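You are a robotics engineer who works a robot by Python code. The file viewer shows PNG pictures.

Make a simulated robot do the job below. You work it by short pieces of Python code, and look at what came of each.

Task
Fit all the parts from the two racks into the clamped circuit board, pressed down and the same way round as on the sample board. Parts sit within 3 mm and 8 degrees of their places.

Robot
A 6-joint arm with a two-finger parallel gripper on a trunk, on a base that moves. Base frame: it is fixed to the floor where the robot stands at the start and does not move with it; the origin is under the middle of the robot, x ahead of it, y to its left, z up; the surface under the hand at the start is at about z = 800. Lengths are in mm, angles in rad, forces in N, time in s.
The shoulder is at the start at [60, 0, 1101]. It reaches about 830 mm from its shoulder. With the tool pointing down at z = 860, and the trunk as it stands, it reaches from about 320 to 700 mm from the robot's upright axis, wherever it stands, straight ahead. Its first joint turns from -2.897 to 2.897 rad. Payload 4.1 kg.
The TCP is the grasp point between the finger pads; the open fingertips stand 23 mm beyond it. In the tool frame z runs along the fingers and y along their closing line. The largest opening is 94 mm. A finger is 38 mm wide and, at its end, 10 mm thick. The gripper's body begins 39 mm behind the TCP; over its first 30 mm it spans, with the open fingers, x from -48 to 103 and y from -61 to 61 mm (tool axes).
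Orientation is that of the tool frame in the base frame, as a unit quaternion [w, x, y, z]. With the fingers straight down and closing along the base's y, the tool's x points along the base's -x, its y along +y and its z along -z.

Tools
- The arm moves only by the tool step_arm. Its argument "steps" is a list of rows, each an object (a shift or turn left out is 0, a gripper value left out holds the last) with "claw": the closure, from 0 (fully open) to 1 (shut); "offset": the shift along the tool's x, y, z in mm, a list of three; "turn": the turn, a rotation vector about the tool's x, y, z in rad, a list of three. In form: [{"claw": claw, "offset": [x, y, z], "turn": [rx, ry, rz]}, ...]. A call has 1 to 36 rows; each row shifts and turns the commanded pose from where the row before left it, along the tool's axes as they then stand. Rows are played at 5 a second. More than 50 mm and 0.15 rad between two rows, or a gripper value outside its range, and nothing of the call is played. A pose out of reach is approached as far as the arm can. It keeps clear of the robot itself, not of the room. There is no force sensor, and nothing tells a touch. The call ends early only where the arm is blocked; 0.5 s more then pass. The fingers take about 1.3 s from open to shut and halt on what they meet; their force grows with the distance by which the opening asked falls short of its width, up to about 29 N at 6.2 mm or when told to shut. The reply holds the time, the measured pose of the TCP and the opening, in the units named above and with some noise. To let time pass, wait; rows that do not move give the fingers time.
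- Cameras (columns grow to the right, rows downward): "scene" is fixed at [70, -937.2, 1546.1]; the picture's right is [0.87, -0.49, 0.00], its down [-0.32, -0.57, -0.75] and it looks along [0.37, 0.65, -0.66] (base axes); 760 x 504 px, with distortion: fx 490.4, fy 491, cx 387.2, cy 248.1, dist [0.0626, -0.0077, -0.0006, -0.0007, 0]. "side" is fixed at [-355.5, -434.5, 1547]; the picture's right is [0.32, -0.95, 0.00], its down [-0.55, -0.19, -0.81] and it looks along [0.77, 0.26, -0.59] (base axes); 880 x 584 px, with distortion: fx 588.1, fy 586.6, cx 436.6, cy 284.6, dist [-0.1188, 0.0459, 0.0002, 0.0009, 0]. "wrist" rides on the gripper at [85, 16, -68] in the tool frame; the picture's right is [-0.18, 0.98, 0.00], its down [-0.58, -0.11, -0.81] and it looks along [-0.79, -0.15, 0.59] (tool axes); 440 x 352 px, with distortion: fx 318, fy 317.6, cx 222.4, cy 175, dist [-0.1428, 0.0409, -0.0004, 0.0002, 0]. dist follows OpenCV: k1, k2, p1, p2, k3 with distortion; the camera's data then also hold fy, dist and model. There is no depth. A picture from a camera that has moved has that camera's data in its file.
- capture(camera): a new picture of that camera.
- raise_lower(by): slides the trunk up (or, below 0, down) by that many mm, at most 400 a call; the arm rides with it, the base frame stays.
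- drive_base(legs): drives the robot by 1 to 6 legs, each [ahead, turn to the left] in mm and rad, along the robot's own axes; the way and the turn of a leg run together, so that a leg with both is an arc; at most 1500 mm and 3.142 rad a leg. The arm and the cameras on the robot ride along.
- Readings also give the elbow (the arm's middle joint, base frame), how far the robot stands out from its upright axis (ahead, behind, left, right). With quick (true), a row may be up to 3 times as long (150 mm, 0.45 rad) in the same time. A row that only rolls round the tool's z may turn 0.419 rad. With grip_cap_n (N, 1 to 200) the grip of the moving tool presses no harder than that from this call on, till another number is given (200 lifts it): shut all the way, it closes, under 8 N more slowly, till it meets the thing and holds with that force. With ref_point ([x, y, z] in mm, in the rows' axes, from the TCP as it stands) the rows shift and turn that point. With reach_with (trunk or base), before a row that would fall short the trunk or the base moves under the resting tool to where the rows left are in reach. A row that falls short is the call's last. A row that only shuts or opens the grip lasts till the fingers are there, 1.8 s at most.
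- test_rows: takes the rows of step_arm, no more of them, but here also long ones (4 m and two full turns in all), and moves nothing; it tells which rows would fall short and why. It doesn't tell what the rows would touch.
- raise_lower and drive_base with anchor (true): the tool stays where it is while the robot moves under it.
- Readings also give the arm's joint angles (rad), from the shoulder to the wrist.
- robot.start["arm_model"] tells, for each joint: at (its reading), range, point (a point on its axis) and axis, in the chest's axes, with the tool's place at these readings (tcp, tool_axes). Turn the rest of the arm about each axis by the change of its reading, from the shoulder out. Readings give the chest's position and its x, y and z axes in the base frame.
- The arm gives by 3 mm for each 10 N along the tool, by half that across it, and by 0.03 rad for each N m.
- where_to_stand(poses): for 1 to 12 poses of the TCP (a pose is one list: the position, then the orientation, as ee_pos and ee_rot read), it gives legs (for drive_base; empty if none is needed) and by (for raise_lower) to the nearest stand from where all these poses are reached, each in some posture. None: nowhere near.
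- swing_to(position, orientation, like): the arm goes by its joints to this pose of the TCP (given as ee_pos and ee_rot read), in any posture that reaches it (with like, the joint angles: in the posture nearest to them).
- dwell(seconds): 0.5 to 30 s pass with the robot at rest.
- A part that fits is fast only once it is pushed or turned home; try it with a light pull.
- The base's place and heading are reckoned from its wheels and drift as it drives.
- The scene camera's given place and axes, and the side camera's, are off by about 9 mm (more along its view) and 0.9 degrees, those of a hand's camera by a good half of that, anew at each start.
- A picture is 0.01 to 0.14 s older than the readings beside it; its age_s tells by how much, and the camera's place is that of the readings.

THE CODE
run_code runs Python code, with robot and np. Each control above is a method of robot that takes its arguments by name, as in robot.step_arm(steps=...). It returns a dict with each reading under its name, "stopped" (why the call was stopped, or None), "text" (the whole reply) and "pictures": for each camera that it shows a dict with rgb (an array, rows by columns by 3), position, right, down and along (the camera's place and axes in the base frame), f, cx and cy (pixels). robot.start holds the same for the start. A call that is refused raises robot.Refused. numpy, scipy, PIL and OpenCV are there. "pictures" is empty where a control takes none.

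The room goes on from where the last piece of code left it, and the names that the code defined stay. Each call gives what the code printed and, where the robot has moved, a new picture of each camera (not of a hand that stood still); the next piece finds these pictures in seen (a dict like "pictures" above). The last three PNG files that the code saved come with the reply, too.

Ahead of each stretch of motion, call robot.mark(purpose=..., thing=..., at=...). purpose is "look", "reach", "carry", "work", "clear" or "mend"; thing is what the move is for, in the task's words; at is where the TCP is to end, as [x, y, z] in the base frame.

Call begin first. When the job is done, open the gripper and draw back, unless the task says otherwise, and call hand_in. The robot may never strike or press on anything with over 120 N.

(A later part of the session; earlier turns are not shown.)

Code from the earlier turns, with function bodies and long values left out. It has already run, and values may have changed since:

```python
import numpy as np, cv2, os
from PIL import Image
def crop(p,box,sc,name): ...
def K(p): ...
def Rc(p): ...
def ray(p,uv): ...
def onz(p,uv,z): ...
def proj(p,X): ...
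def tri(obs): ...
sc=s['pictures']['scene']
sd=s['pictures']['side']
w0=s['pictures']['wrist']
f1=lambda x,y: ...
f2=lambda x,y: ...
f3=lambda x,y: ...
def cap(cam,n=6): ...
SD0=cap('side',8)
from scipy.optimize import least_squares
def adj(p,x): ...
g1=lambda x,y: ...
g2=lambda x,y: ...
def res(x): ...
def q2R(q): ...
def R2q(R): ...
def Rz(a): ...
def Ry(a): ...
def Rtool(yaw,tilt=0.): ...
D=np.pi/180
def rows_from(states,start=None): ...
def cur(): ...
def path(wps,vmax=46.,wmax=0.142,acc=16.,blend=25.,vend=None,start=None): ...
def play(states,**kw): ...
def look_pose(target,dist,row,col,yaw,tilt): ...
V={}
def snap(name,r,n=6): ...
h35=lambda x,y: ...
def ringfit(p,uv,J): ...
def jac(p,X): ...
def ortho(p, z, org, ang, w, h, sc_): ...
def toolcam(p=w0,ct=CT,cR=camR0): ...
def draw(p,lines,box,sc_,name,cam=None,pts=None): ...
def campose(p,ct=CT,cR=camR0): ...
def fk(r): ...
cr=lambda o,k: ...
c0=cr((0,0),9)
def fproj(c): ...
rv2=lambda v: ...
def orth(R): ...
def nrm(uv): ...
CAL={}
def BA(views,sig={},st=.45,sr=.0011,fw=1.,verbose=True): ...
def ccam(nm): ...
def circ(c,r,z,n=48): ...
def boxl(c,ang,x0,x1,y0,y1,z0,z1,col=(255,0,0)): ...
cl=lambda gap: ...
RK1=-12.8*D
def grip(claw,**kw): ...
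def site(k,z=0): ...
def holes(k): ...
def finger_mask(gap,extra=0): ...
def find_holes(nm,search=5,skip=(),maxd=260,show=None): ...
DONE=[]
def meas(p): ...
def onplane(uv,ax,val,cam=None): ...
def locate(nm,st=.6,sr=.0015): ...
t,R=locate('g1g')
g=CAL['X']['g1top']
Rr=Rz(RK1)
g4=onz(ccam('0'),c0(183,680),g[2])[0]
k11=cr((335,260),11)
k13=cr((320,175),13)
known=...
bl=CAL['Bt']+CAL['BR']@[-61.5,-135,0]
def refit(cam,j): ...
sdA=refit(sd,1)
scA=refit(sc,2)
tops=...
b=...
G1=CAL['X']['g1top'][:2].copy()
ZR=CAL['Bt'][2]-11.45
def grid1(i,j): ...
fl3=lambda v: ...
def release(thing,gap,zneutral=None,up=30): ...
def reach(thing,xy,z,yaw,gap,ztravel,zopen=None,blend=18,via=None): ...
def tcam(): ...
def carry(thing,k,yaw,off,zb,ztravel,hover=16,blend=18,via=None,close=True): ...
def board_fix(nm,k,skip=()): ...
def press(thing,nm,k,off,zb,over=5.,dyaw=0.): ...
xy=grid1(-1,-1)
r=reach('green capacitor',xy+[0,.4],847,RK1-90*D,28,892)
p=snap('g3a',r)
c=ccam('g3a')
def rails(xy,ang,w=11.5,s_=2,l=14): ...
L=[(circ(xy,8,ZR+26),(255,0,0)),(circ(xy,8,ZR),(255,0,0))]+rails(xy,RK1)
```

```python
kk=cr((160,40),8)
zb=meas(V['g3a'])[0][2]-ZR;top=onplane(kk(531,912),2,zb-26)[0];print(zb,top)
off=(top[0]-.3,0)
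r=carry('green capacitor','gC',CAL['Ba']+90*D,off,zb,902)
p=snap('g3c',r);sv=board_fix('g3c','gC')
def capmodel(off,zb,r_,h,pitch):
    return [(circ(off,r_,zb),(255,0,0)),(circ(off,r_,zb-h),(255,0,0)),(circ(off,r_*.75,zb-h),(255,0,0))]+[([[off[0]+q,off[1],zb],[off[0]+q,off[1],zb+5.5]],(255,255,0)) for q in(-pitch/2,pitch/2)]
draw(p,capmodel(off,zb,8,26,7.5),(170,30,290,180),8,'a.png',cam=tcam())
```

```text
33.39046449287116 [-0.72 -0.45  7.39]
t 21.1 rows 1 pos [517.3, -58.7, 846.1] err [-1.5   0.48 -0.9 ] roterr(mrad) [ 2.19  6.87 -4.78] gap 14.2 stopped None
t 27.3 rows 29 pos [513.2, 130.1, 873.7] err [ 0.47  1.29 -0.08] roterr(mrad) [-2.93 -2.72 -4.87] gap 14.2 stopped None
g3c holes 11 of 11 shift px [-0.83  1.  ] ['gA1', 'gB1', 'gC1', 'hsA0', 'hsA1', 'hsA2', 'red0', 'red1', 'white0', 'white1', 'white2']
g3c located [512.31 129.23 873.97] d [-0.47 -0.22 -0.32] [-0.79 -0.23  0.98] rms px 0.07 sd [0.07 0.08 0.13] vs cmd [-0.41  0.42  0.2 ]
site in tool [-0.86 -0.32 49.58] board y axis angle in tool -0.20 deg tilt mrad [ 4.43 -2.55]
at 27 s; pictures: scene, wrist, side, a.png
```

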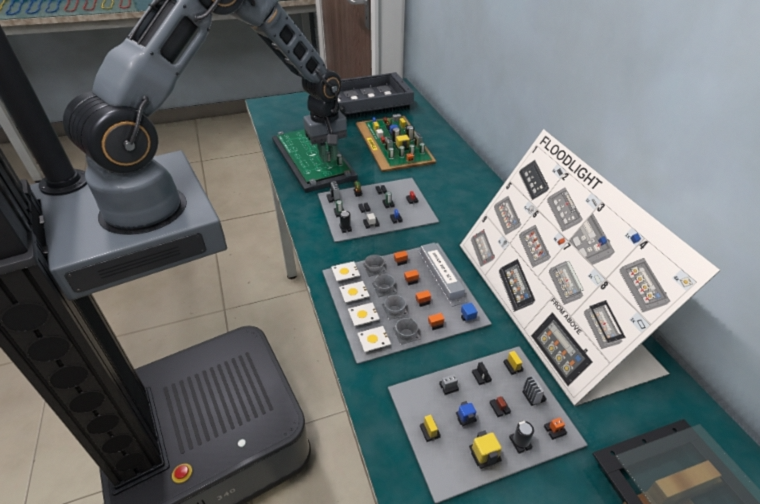

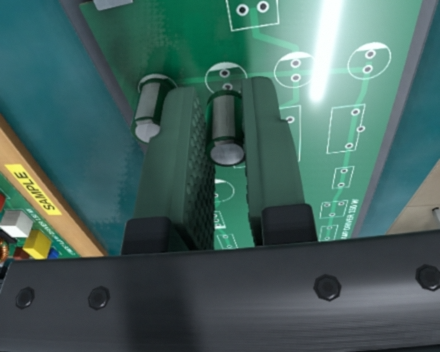

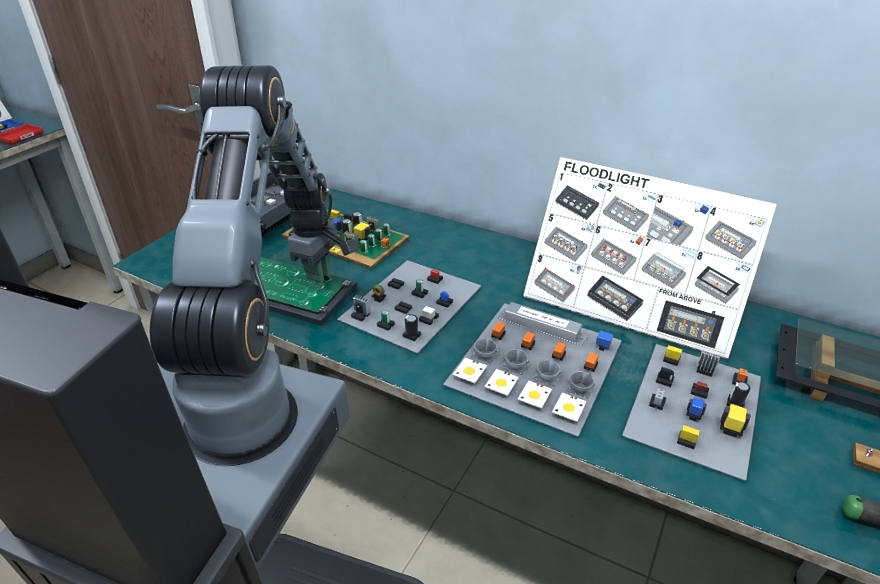

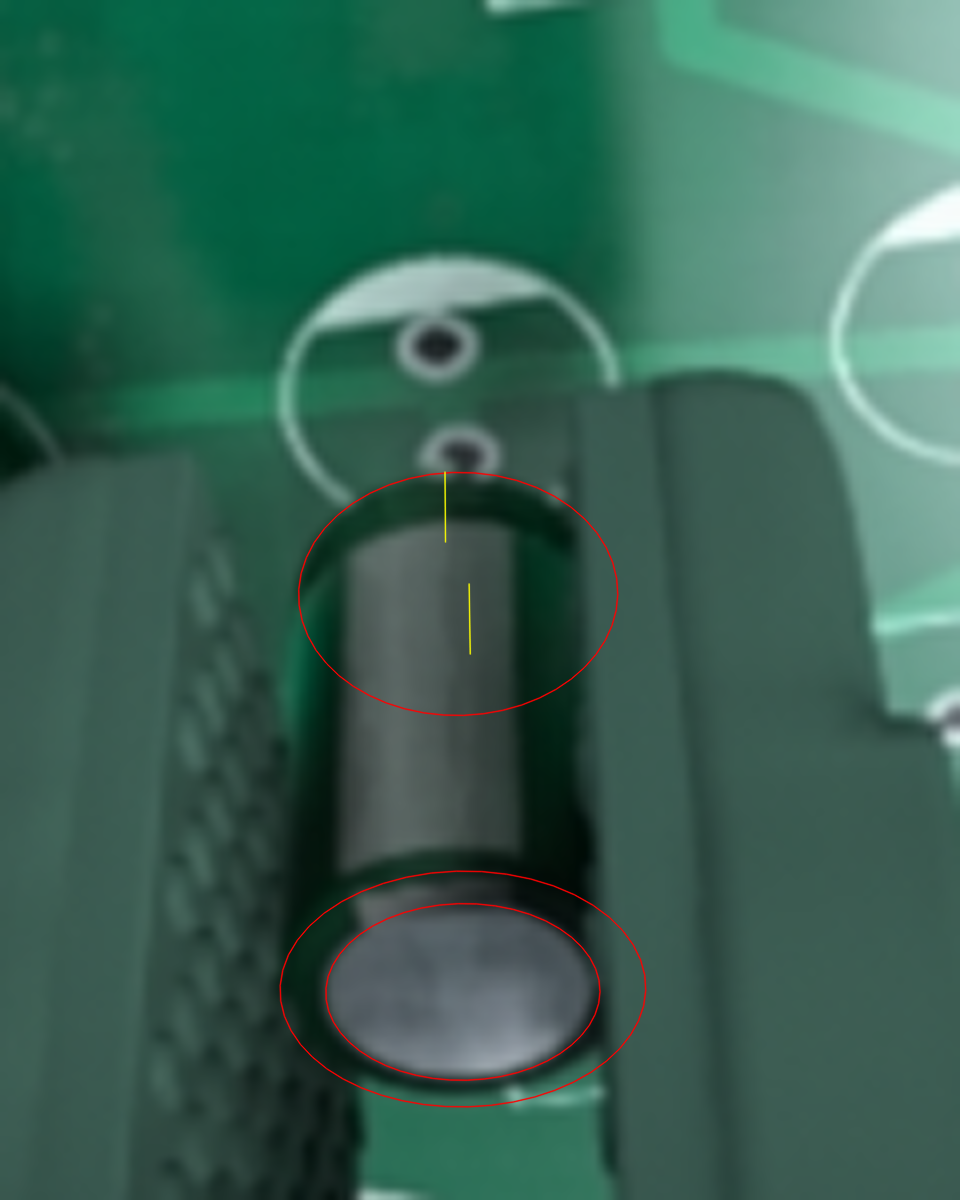

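```python
k8=cr((170,30),8)
print('finger step',onplane([k8(885,722),k8(950,722),k8(800,400),k8(580,392)],0,18.7))
r=press('green capacitor','g3c','gC',(off[0],-.1),zb,over=5.5)
p=snap('g3e',r,4);sv=board_fix('g3e','gC',skip=['gC'])
draw(p,capmodel(off,zb,8,26,7.5),(120,30,290,180),7,'a.png',cam=tcam())
```

```text
finger step [[18.7  18.39  1.04]
 [18.7  20.64  0.66]
 [18.7  17.15 19.88]
 [18.7   8.33 22.37]]
correction [  0.24  -0.25 -16.19]
t 28.6 rows 5 pos [512.6, 129.2, 857.6] err [-0.37  0.65  5.52] roterr(mrad) [-1.46 -1.36 -4.87] gap 14.2 stopped None
g3e holes 10 of 10 shift px [0.07 0.05] ['gA1', 'gB1', 'hsA0', 'hsA1', 'hsA2', 'orange0', 'orange1', 'red0', 'red1', 'white1']
g3e located [512.81 129.36 857.37] d [ 0.07  0.16 -0.14] [-1.07  1.14  1.11] rms px 0.18 sd [0.05 0.07 0.14] vs cmd [-0.16  0.81  5.28]
site in tool [-0.58  0.   32.98] board y axis angle in tool -0.24 deg tilt mrad [3.35 1.09]
at 29 s; pictures: scene, wrist, side, a.png
```

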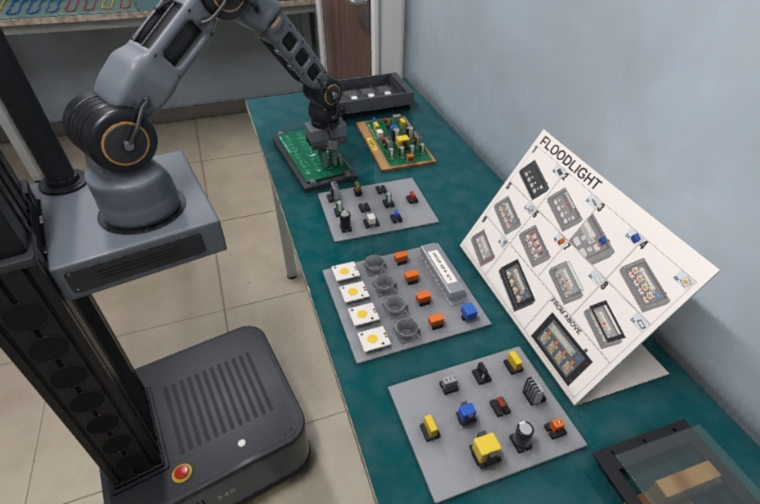

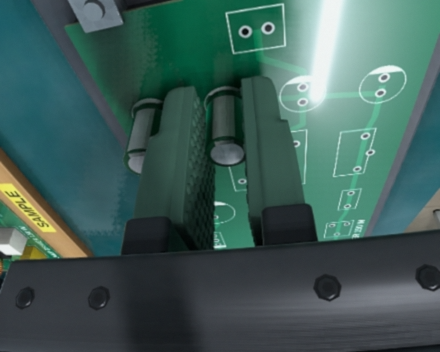

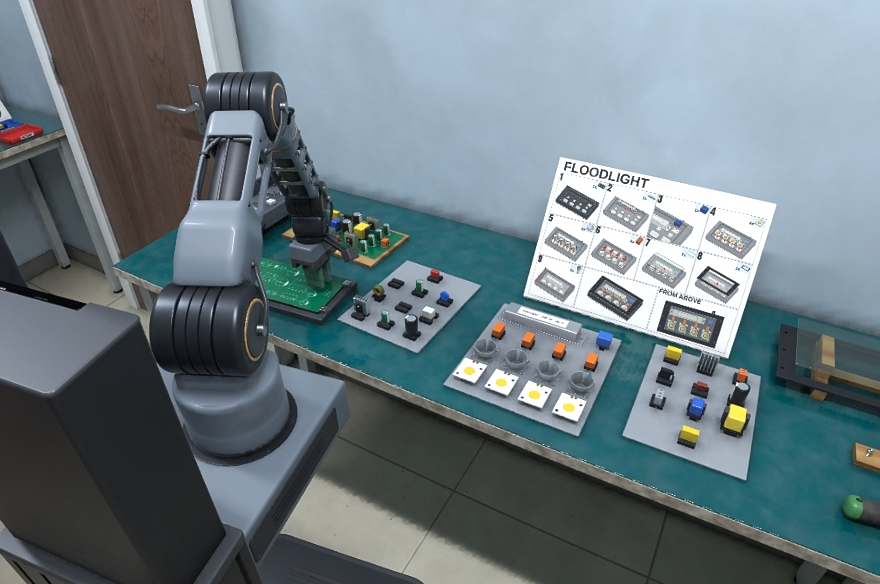

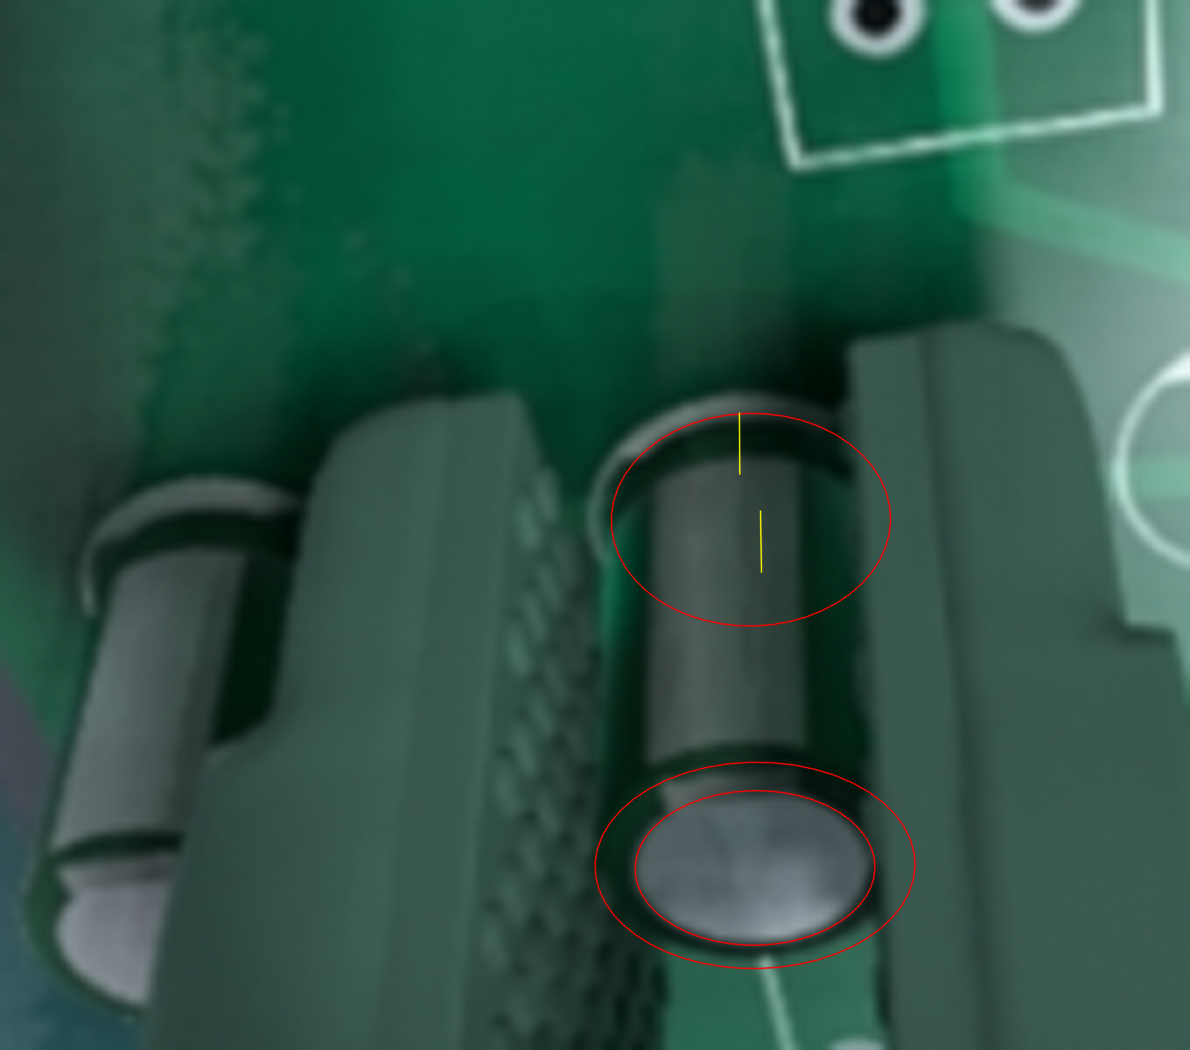

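```python
r=release('green capacitor',19.3,857.2);DONE.append('gC')
xy=grid1(0,-1)+[-.2,0];print(xy)
r=reach('green capacitor',xy+[0,-.3],847,RK1+90*D,28,890)
p=snap('g4a',r,4);c=ccam('g4a');print(meas(p)[0])
L=[(circ(xy,8,ZR+26),(255,0,0)),(circ(xy,8,ZR),(255,0,0))]+rails(xy,RK1)
draw(c,L,(160,40,300,190),8,'a.png')
```

```text
t 29.5 rows 2 pos [514.6, 127.6, 858.3] err [ 1.63 -0.95  1.1 ] roterr(mrad) [-2.83  0.1  -6.33] gap 19.4 stopped None
[579.06 -73.31]
t 32.1 rows 11 pos [578.7, -71.4, 846.3] err [-0.36  2.21 -0.7 ] roterr(mrad) [-3.74  4.69  0.84] gap 27.4 stopped None
[578.41 -71.87 846.39]
at 32 s; pictures: scene, wrist, side, a.png
```

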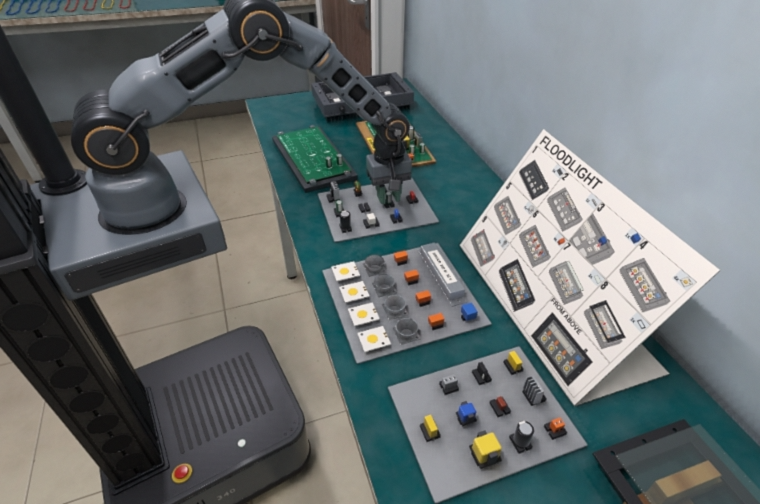

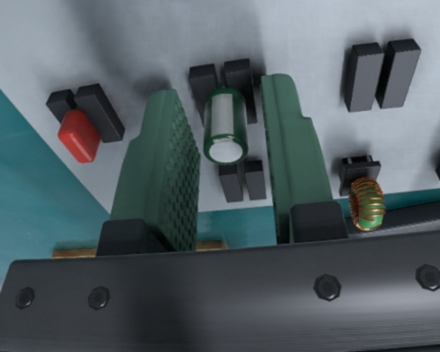

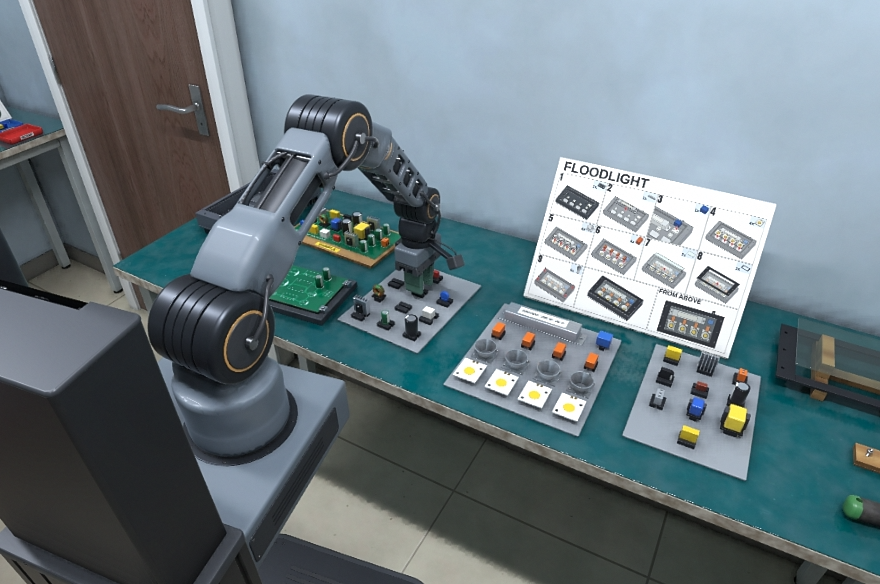

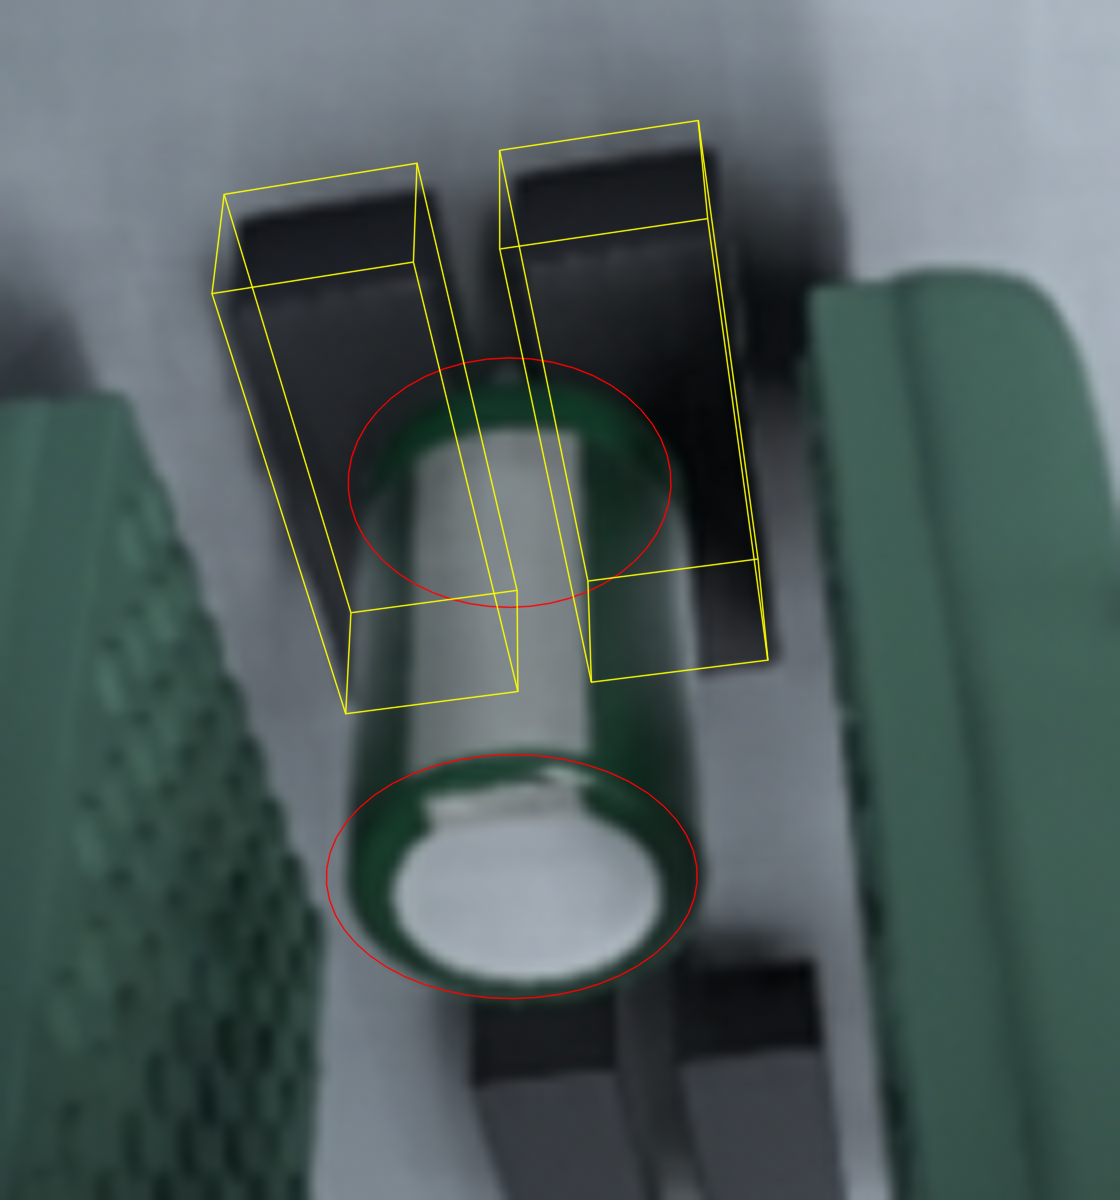

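```python
zb=33.1;top=onplane(kk(526,893),2,zb-26)[0];print(zb,top)
off=(top[0]-.1,0)
r=carry('green capacitor','gB',CAL['Ba']+90*D,off,zb,900)
p=snap('g4c',r,4);sv=board_fix('g4c','gB')
draw(p,capmodel(off,zb,8,26,7.5),(170,30,290,180),8,'a.png',cam=tcam())
```

```text
33.1 [ 0.91 -0.4   7.1 ]
t 33.1 rows 1 pos [578.6, -71.7, 846.1] err [-0.46  1.91 -0.9 ] roterr(mrad) [-4.06  1.88  0.84] gap 14.6 stopped None
t 35.7 rows 11 pos [483.9, 134.6, 873.1] err [ 0.95  1.83 -0.39] roterr(mrad) [-2.82  0.1  -4.87] gap 14.6 stopped None
g4c holes 6 of 6 shift px [0.14 1.8 ] ['bkM1', 'blueT3', 'gB1', 'hsB0', 'orange0', 'orange1']
g4c located [483.43 133.24 872.4 ] d [-0.14 -0.85 -0.25] [-0.86  0.71  0.88] rms px 0.04 sd [0.07 0.06 0.15] vs cmd [ 0.48  0.47 -1.09]
site in tool [ 1.1   0.41 48.02] board y axis angle in tool -0.26 deg tilt mrad [4.23 0.45]
at 36 s; pictures: scene, wrist, side, a.png
```

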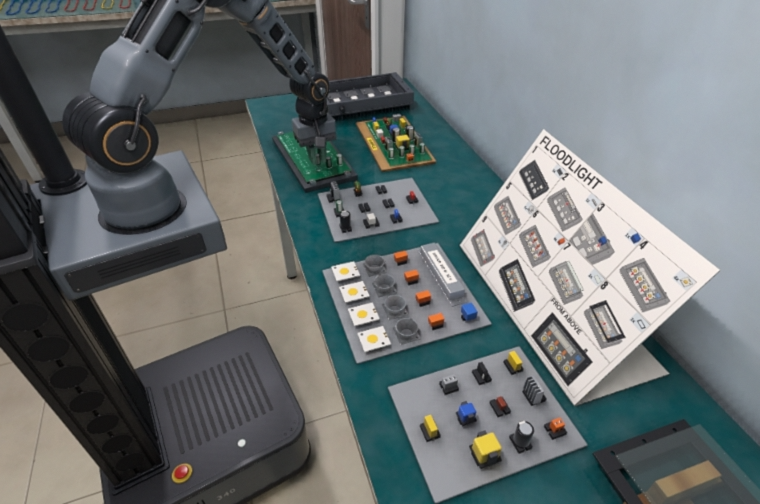

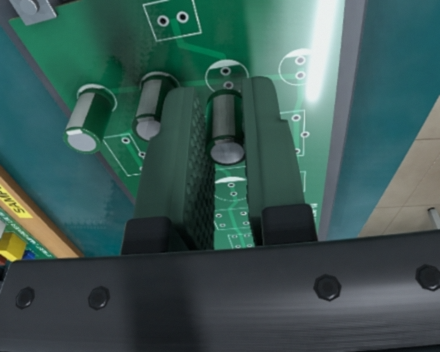

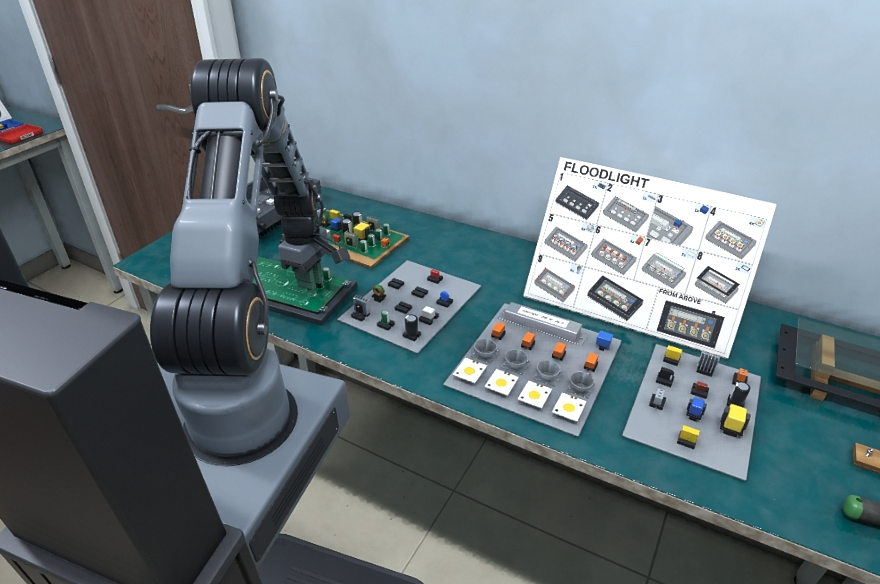

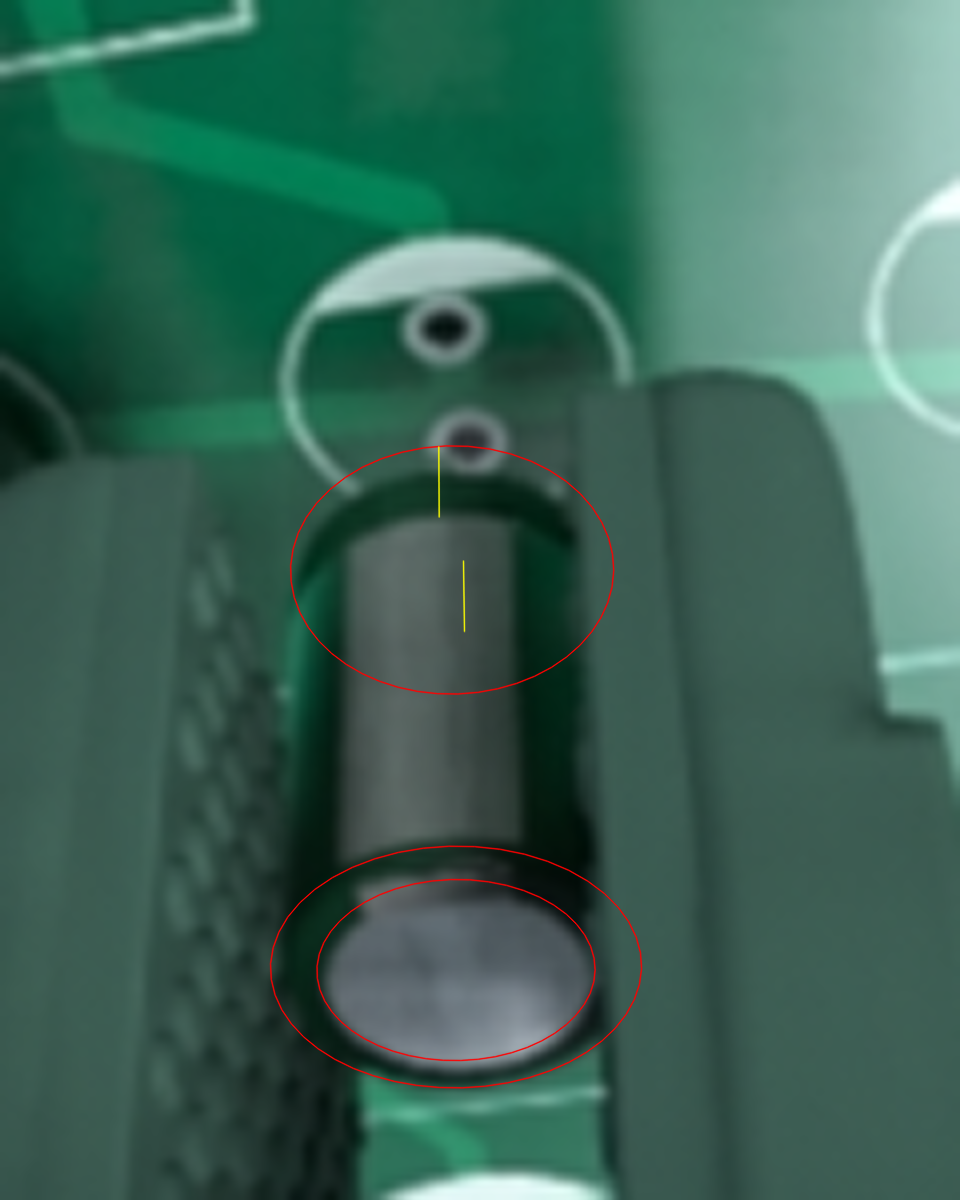

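```python
top=onplane(k8(460,980),2,zb-26)[0];print(top)
off=(top[0]-.1,0)
r=press('green capacitor','g4c','gB',off,zb,over=5.5)
p=snap('g4e',r,4);sv=board_fix('g4e','gB',skip=['gB'])
draw(p,capmodel(off,zb,8,26,7.5),(120,30,290,180),7,'a.png',cam=tcam())
```

```text
[0.35 0.12 7.1 ]
correction [ -0.49  -0.89 -14.91]
t 37.0 rows 5 pos [483.2, 133.3, 857.1] err [0.74 1.42 4.03] roterr(mrad) [-4.19  1.56 -4.87] gap 14.6 stopped None
g4e holes 5 of 5 shift px [-0.2   0.39] ['bkM1', 'hsB0', 'orange0', 'orange1', 'yelT1']
g4e located [482.79 132.01 857.78] d [-0.09 -0.12 -0.06] [-1.53  0.1   1.99] rms px 0.06 sd [0.06 0.07 0.15] vs cmd [0.32 0.13 4.7 ]
site in tool [-0.15 -0.15 33.39] board y axis angle in tool -0.21 deg tilt mrad [5.4  0.94]
at 37 s; pictures: scene, wrist, side, a.png
```

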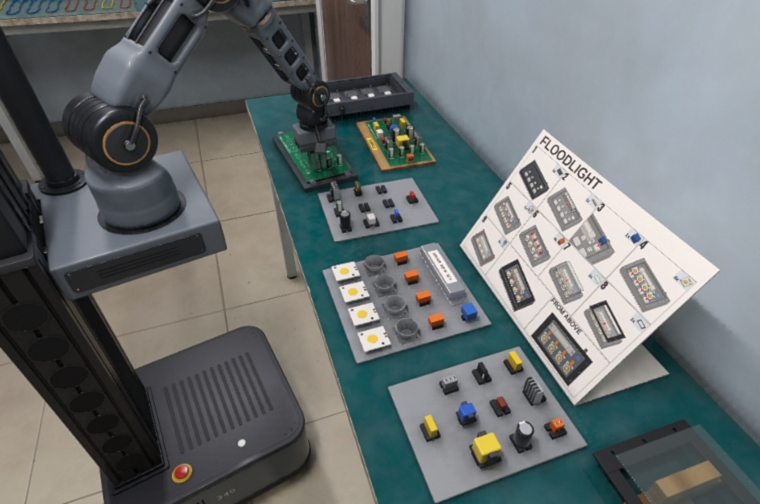

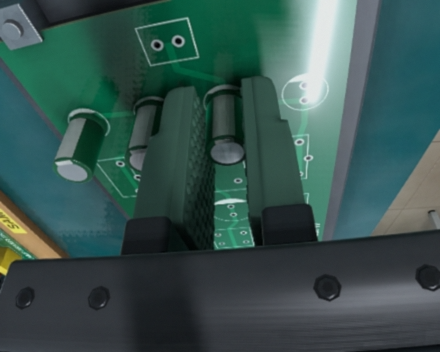

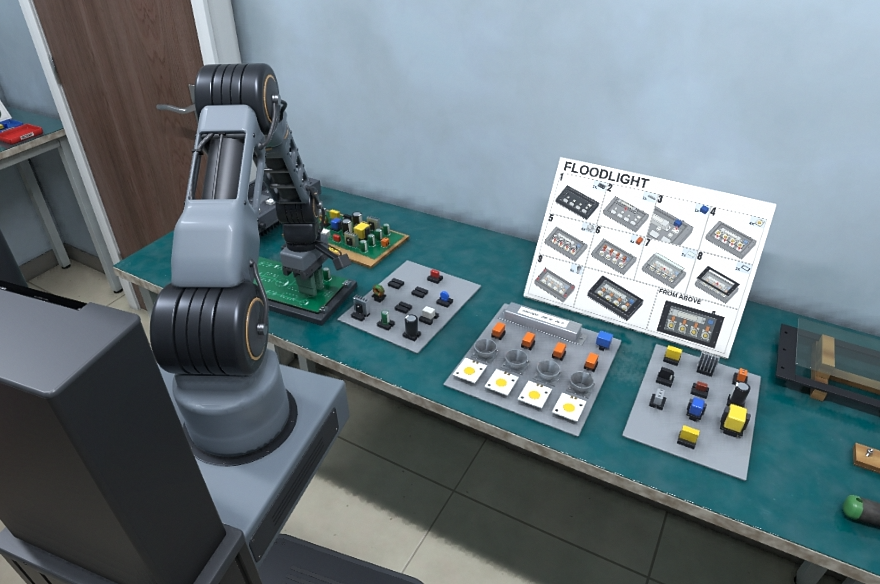

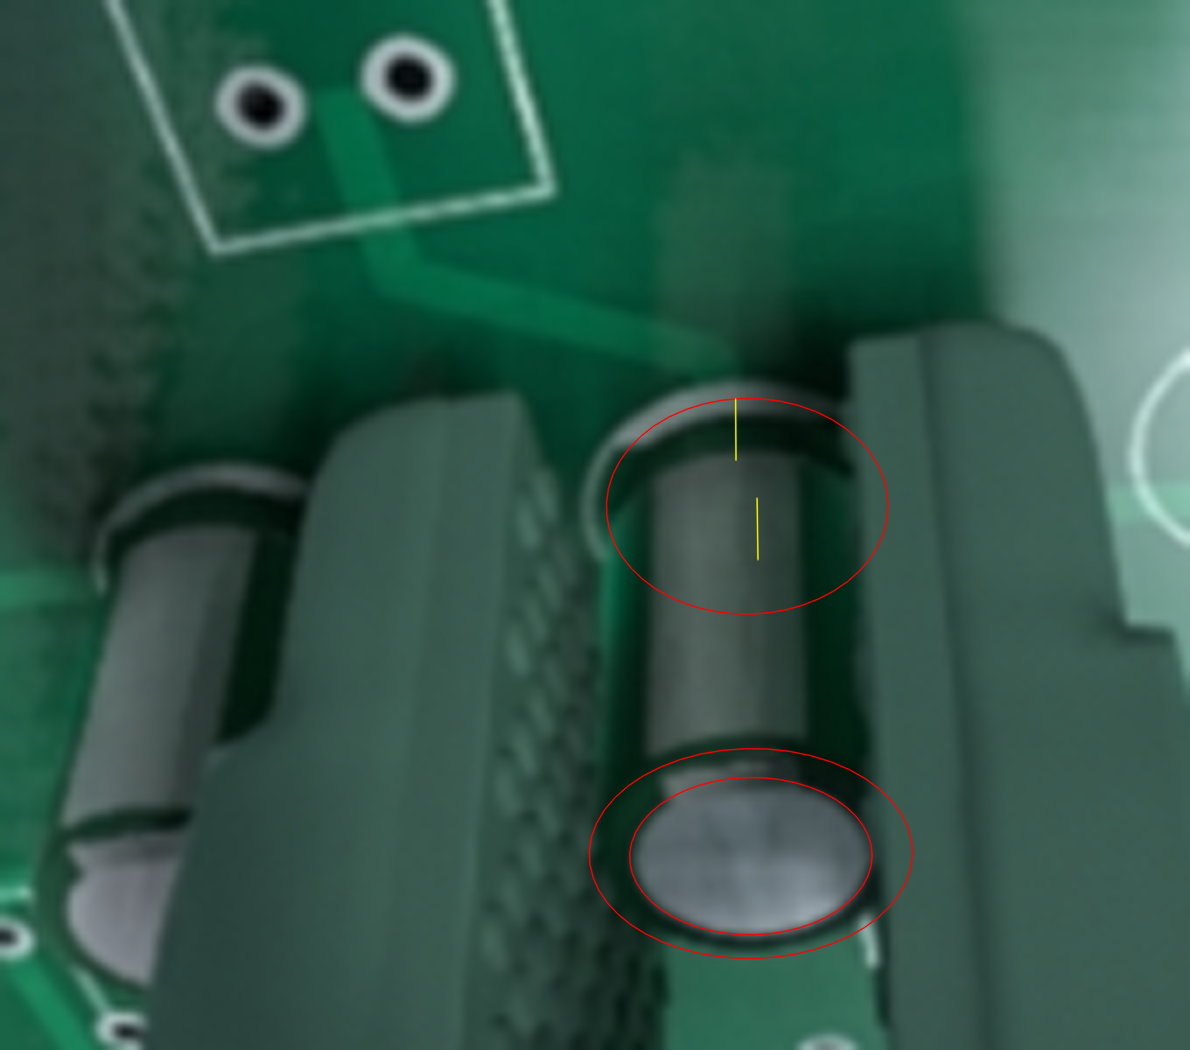

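```python
r=release('green capacitor',19.3,858.0);DONE.append('gB')
xy=grid1(-2,-1)+[-.3,0];print(xy)
r=reach('green capacitor',xy+[0,-.5],847,RK1+90*D,28,896)
p=snap('g2a',r,4);c=ccam('g2a');print(meas(p)[0])
L=[(circ(xy,8,ZR+26),(255,0,0)),(circ(xy,8,ZR),(255,0,0))]+rails(xy,RK1)
draw(c,L,(160,40,300,190),8,'a.png')
```

```text
t 37.8 rows 2 pos [483.1, 133.3, 857.0] err [ 0.64  1.42 -1.  ] roterr(mrad) [ 0.    0.   -3.51] gap 19.5 stopped None
[458.04 -45.84]
t 40.2 rows 10 pos [457.3, -45.1, 847.2] err [-0.74  1.24  0.2 ] roterr(mrad) [-2.81  0.32  2.4 ] gap 28.5 stopped None
[457.64 -45.13 847.92]
at 40 s; pictures: scene, wrist, side, a.png
```

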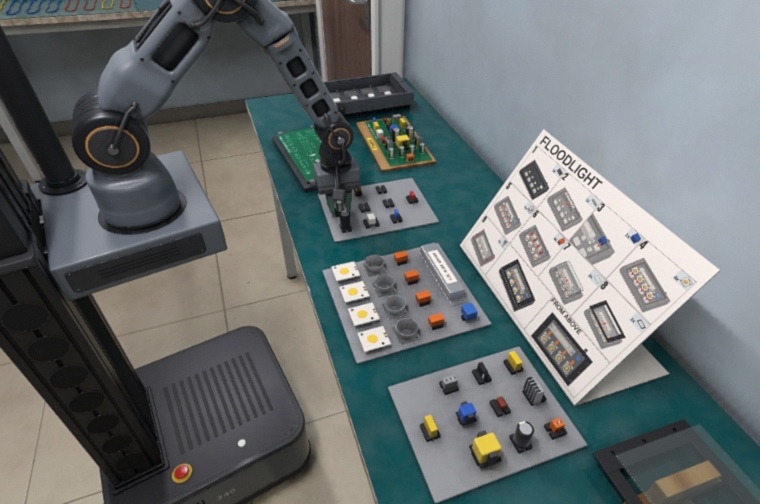

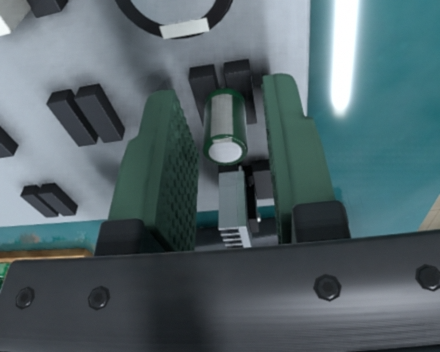

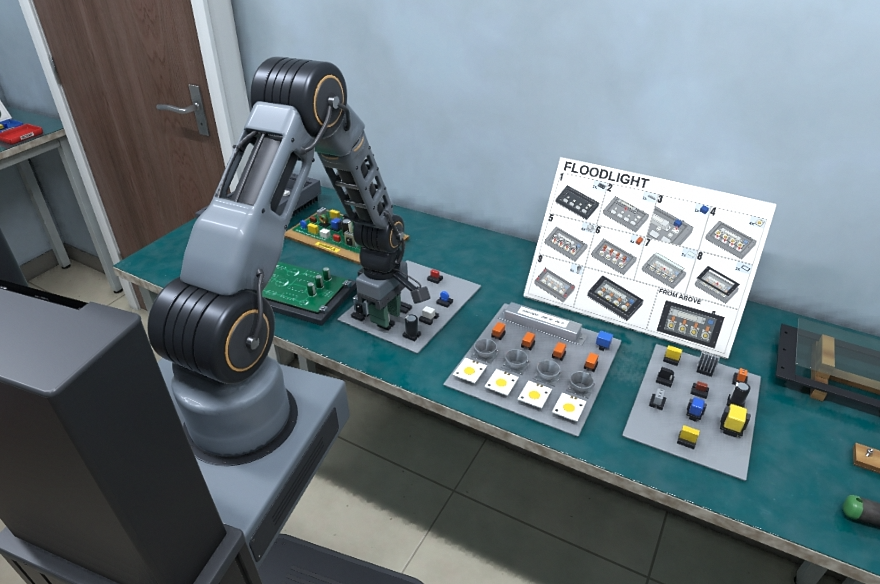

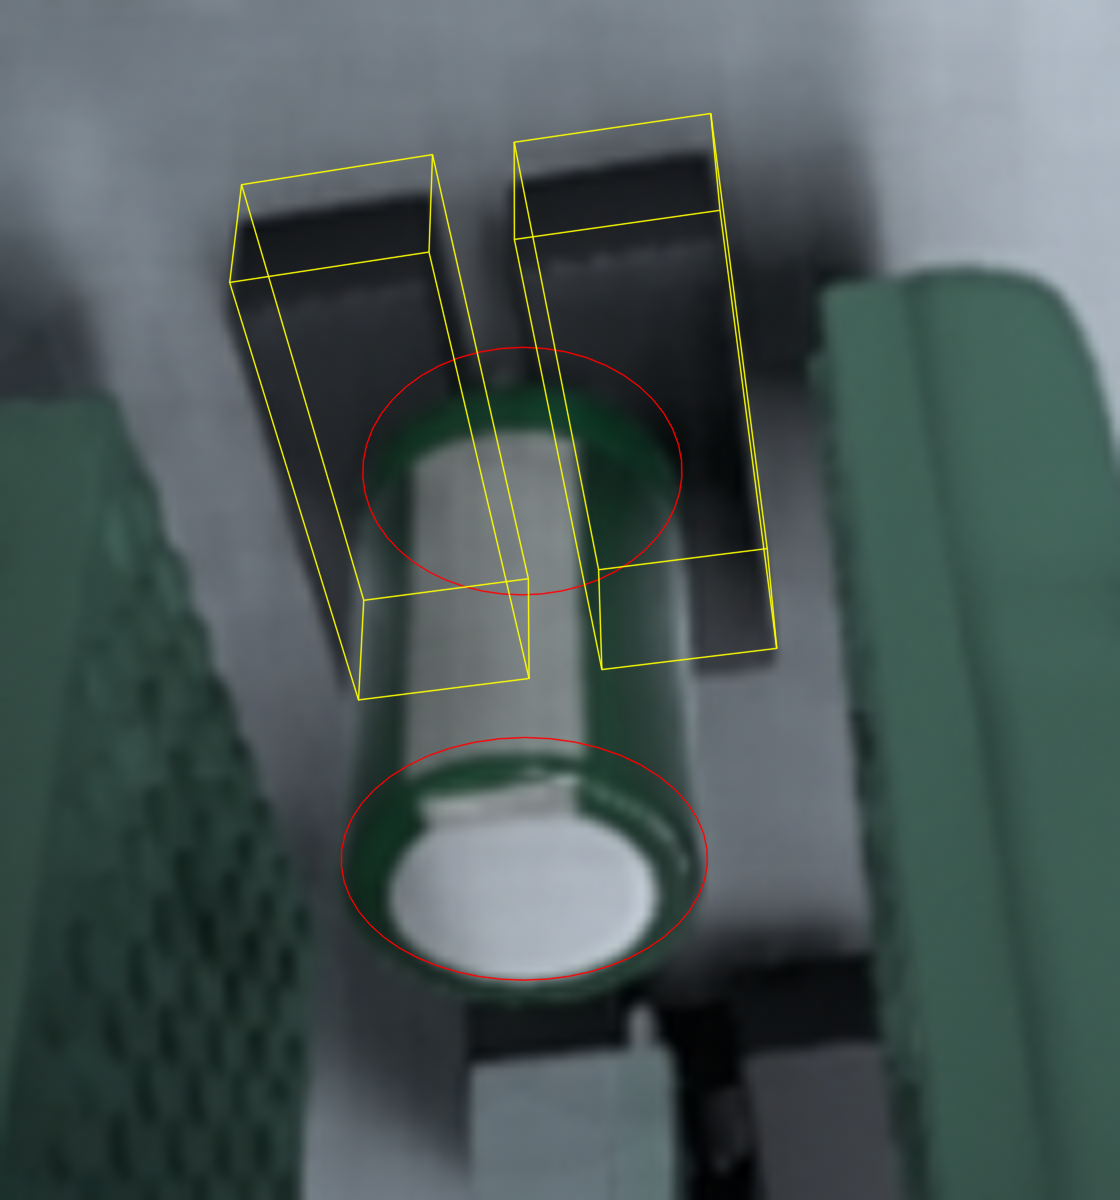

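```python
zb=33.6;top=onplane(kk(522,897),2,zb-26)[0];print(zb,top)
off=(top[0]-.3,0)
r=carry('green capacitor','gA',CAL['Ba']+90*D,off,zb,908)
p=snap('g2c',r,4);sv=board_fix('g2c','gA')
draw(p,capmodel(off,zb,8,26,7.5),(170,30,290,180),8,'a.png',cam=tcam())
```

```text
33.6 [ 0.1  -0.71  7.6 ]
t 41.2 rows 1 pos [457.3, -45.3, 847.0] err [-0.74  1.04  0.  ] roterr(mrad) [ 0.    0.   -4.78] gap 14.5 stopped None
t 43.7 rows 10 pos [451.3, 134.6, 872.7] err [-0.7   0.62 -1.29] roterr(mrad) [ 1.26 -4.29 -3.51] gap 14.5 stopped None
g2c holes 6 of 6 shift px [-1.03  0.58] ['gA1', 'hsB1', 'hsB2', 'orange0', 'orange1', 'yelT2']
g2c located [451.36 134.69 873.69] d [-0.74 -0.34  0.2 ] [-0.54  1.07  0.82] rms px 0.04 sd [0.07 0.08 0.12] vs cmd [-0.64  0.71 -0.3 ]
site in tool [ 0.5  -0.58 49.3 ] board y axis angle in tool -0.15 deg tilt mrad [-1.  -2.4]
at 44 s; pictures: scene, wrist, side, a.png
```

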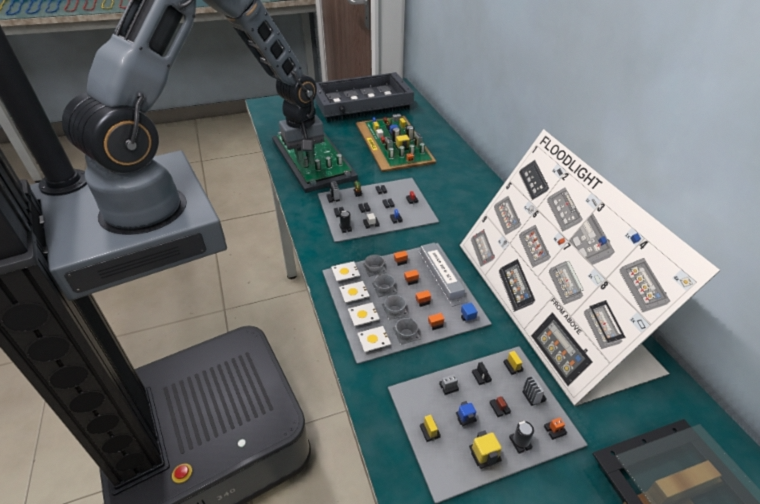

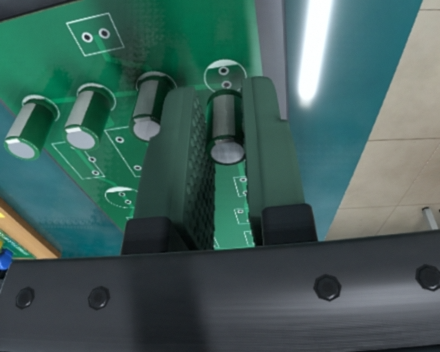

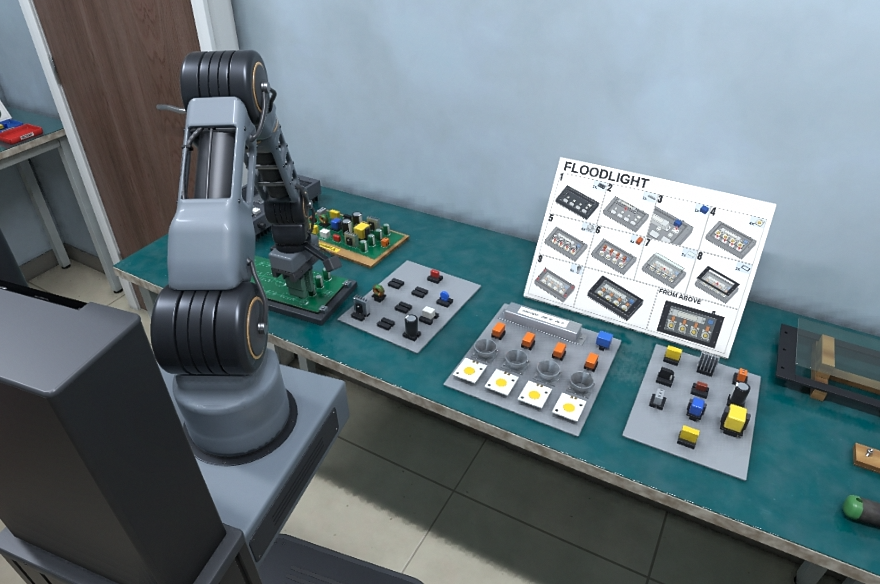

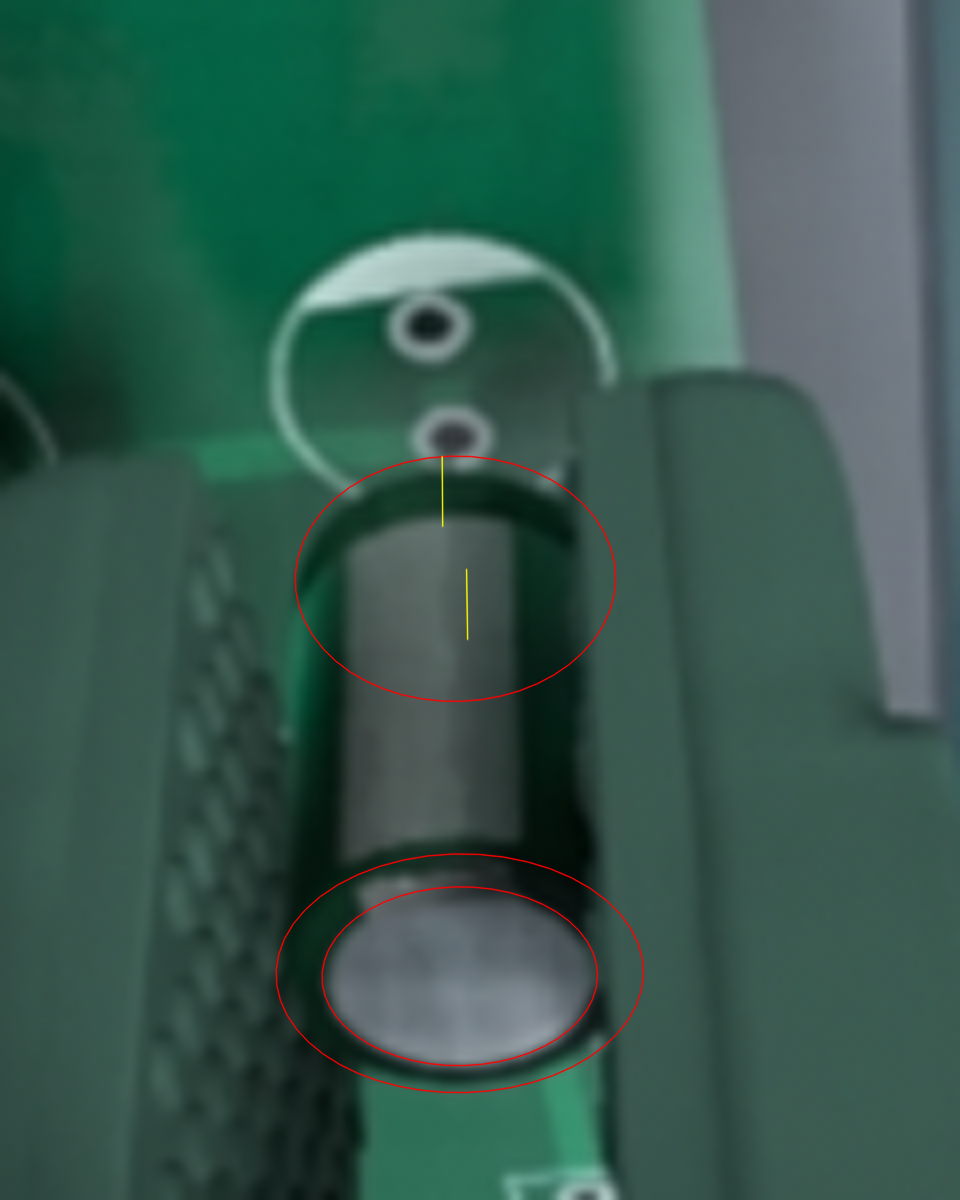

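```python
r=press('green capacitor','g2c','gA',off,zb,over=5.7)
p=snap('g2e',r,4);sv=board_fix('g2e','gA',skip=['gA'])
draw(p,capmodel(off,zb,8,26,7.5),(120,30,290,180),6,'a.png',cam=tcam())
hx=grid1(-2,0)
L=boxl(hx,RK1,-1,10,-16,16,ZR,ZR+38)
ims=[draw(ccam('g2a'),L,(200,150,290,255),7,None),draw(ccam('B'),L,(0,40,70,145),7,None)]
Image.fromarray(np.hstack(ims)).save('b.png')
def outline(nm,pts): 
    X=onz(ccam(nm),[h35(*q) for q in pts],CAL['Bt'][2]);return ((X-CAL['Bt'])@CAL['BR'])[:,:2]
print(outline('B',[(822,126),(1049,138),(1038,244),(817,233)])-CAL['S']['hsA'])
draw(sdA|{'rgb':SD0['rgb']},L,(345,285,380,325),20,'c.png')
```

```text
correction [  0.56  -0.73 -15.7 ]
t 45.0 rows 5 pos [452.2, 136.8, 863.4] err [-0.36  3.55 10.81] roterr(mrad) [ 4.19 -1.57 -3.51] gap 14.6 stopped None
g2e holes 4 of 4 shift px [1.02 2.82] ['hsB1', 'orange0', 'orange1', 'yelT2']
g2e located [452.26 134.24 863.49] d [-0.07 -1.23 -0.44] [-0.54  0.24  0.82] rms px 0.04 sd [0.12 0.09 0.21] vs cmd [-0.3   0.98 10.9 ]
site in tool [ 0.24  0.23 39.1 ] board y axis angle in tool -0.12 deg tilt mrad [-4.47  0.23]
[[ -4.06 -16.92]
 [ -4.04  16.98]
 [ 11.64  17.07]
 [ 11.8  -16.99]]
at 45 s; pictures: scene, wrist, side, a.png, b.png, c.png
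```

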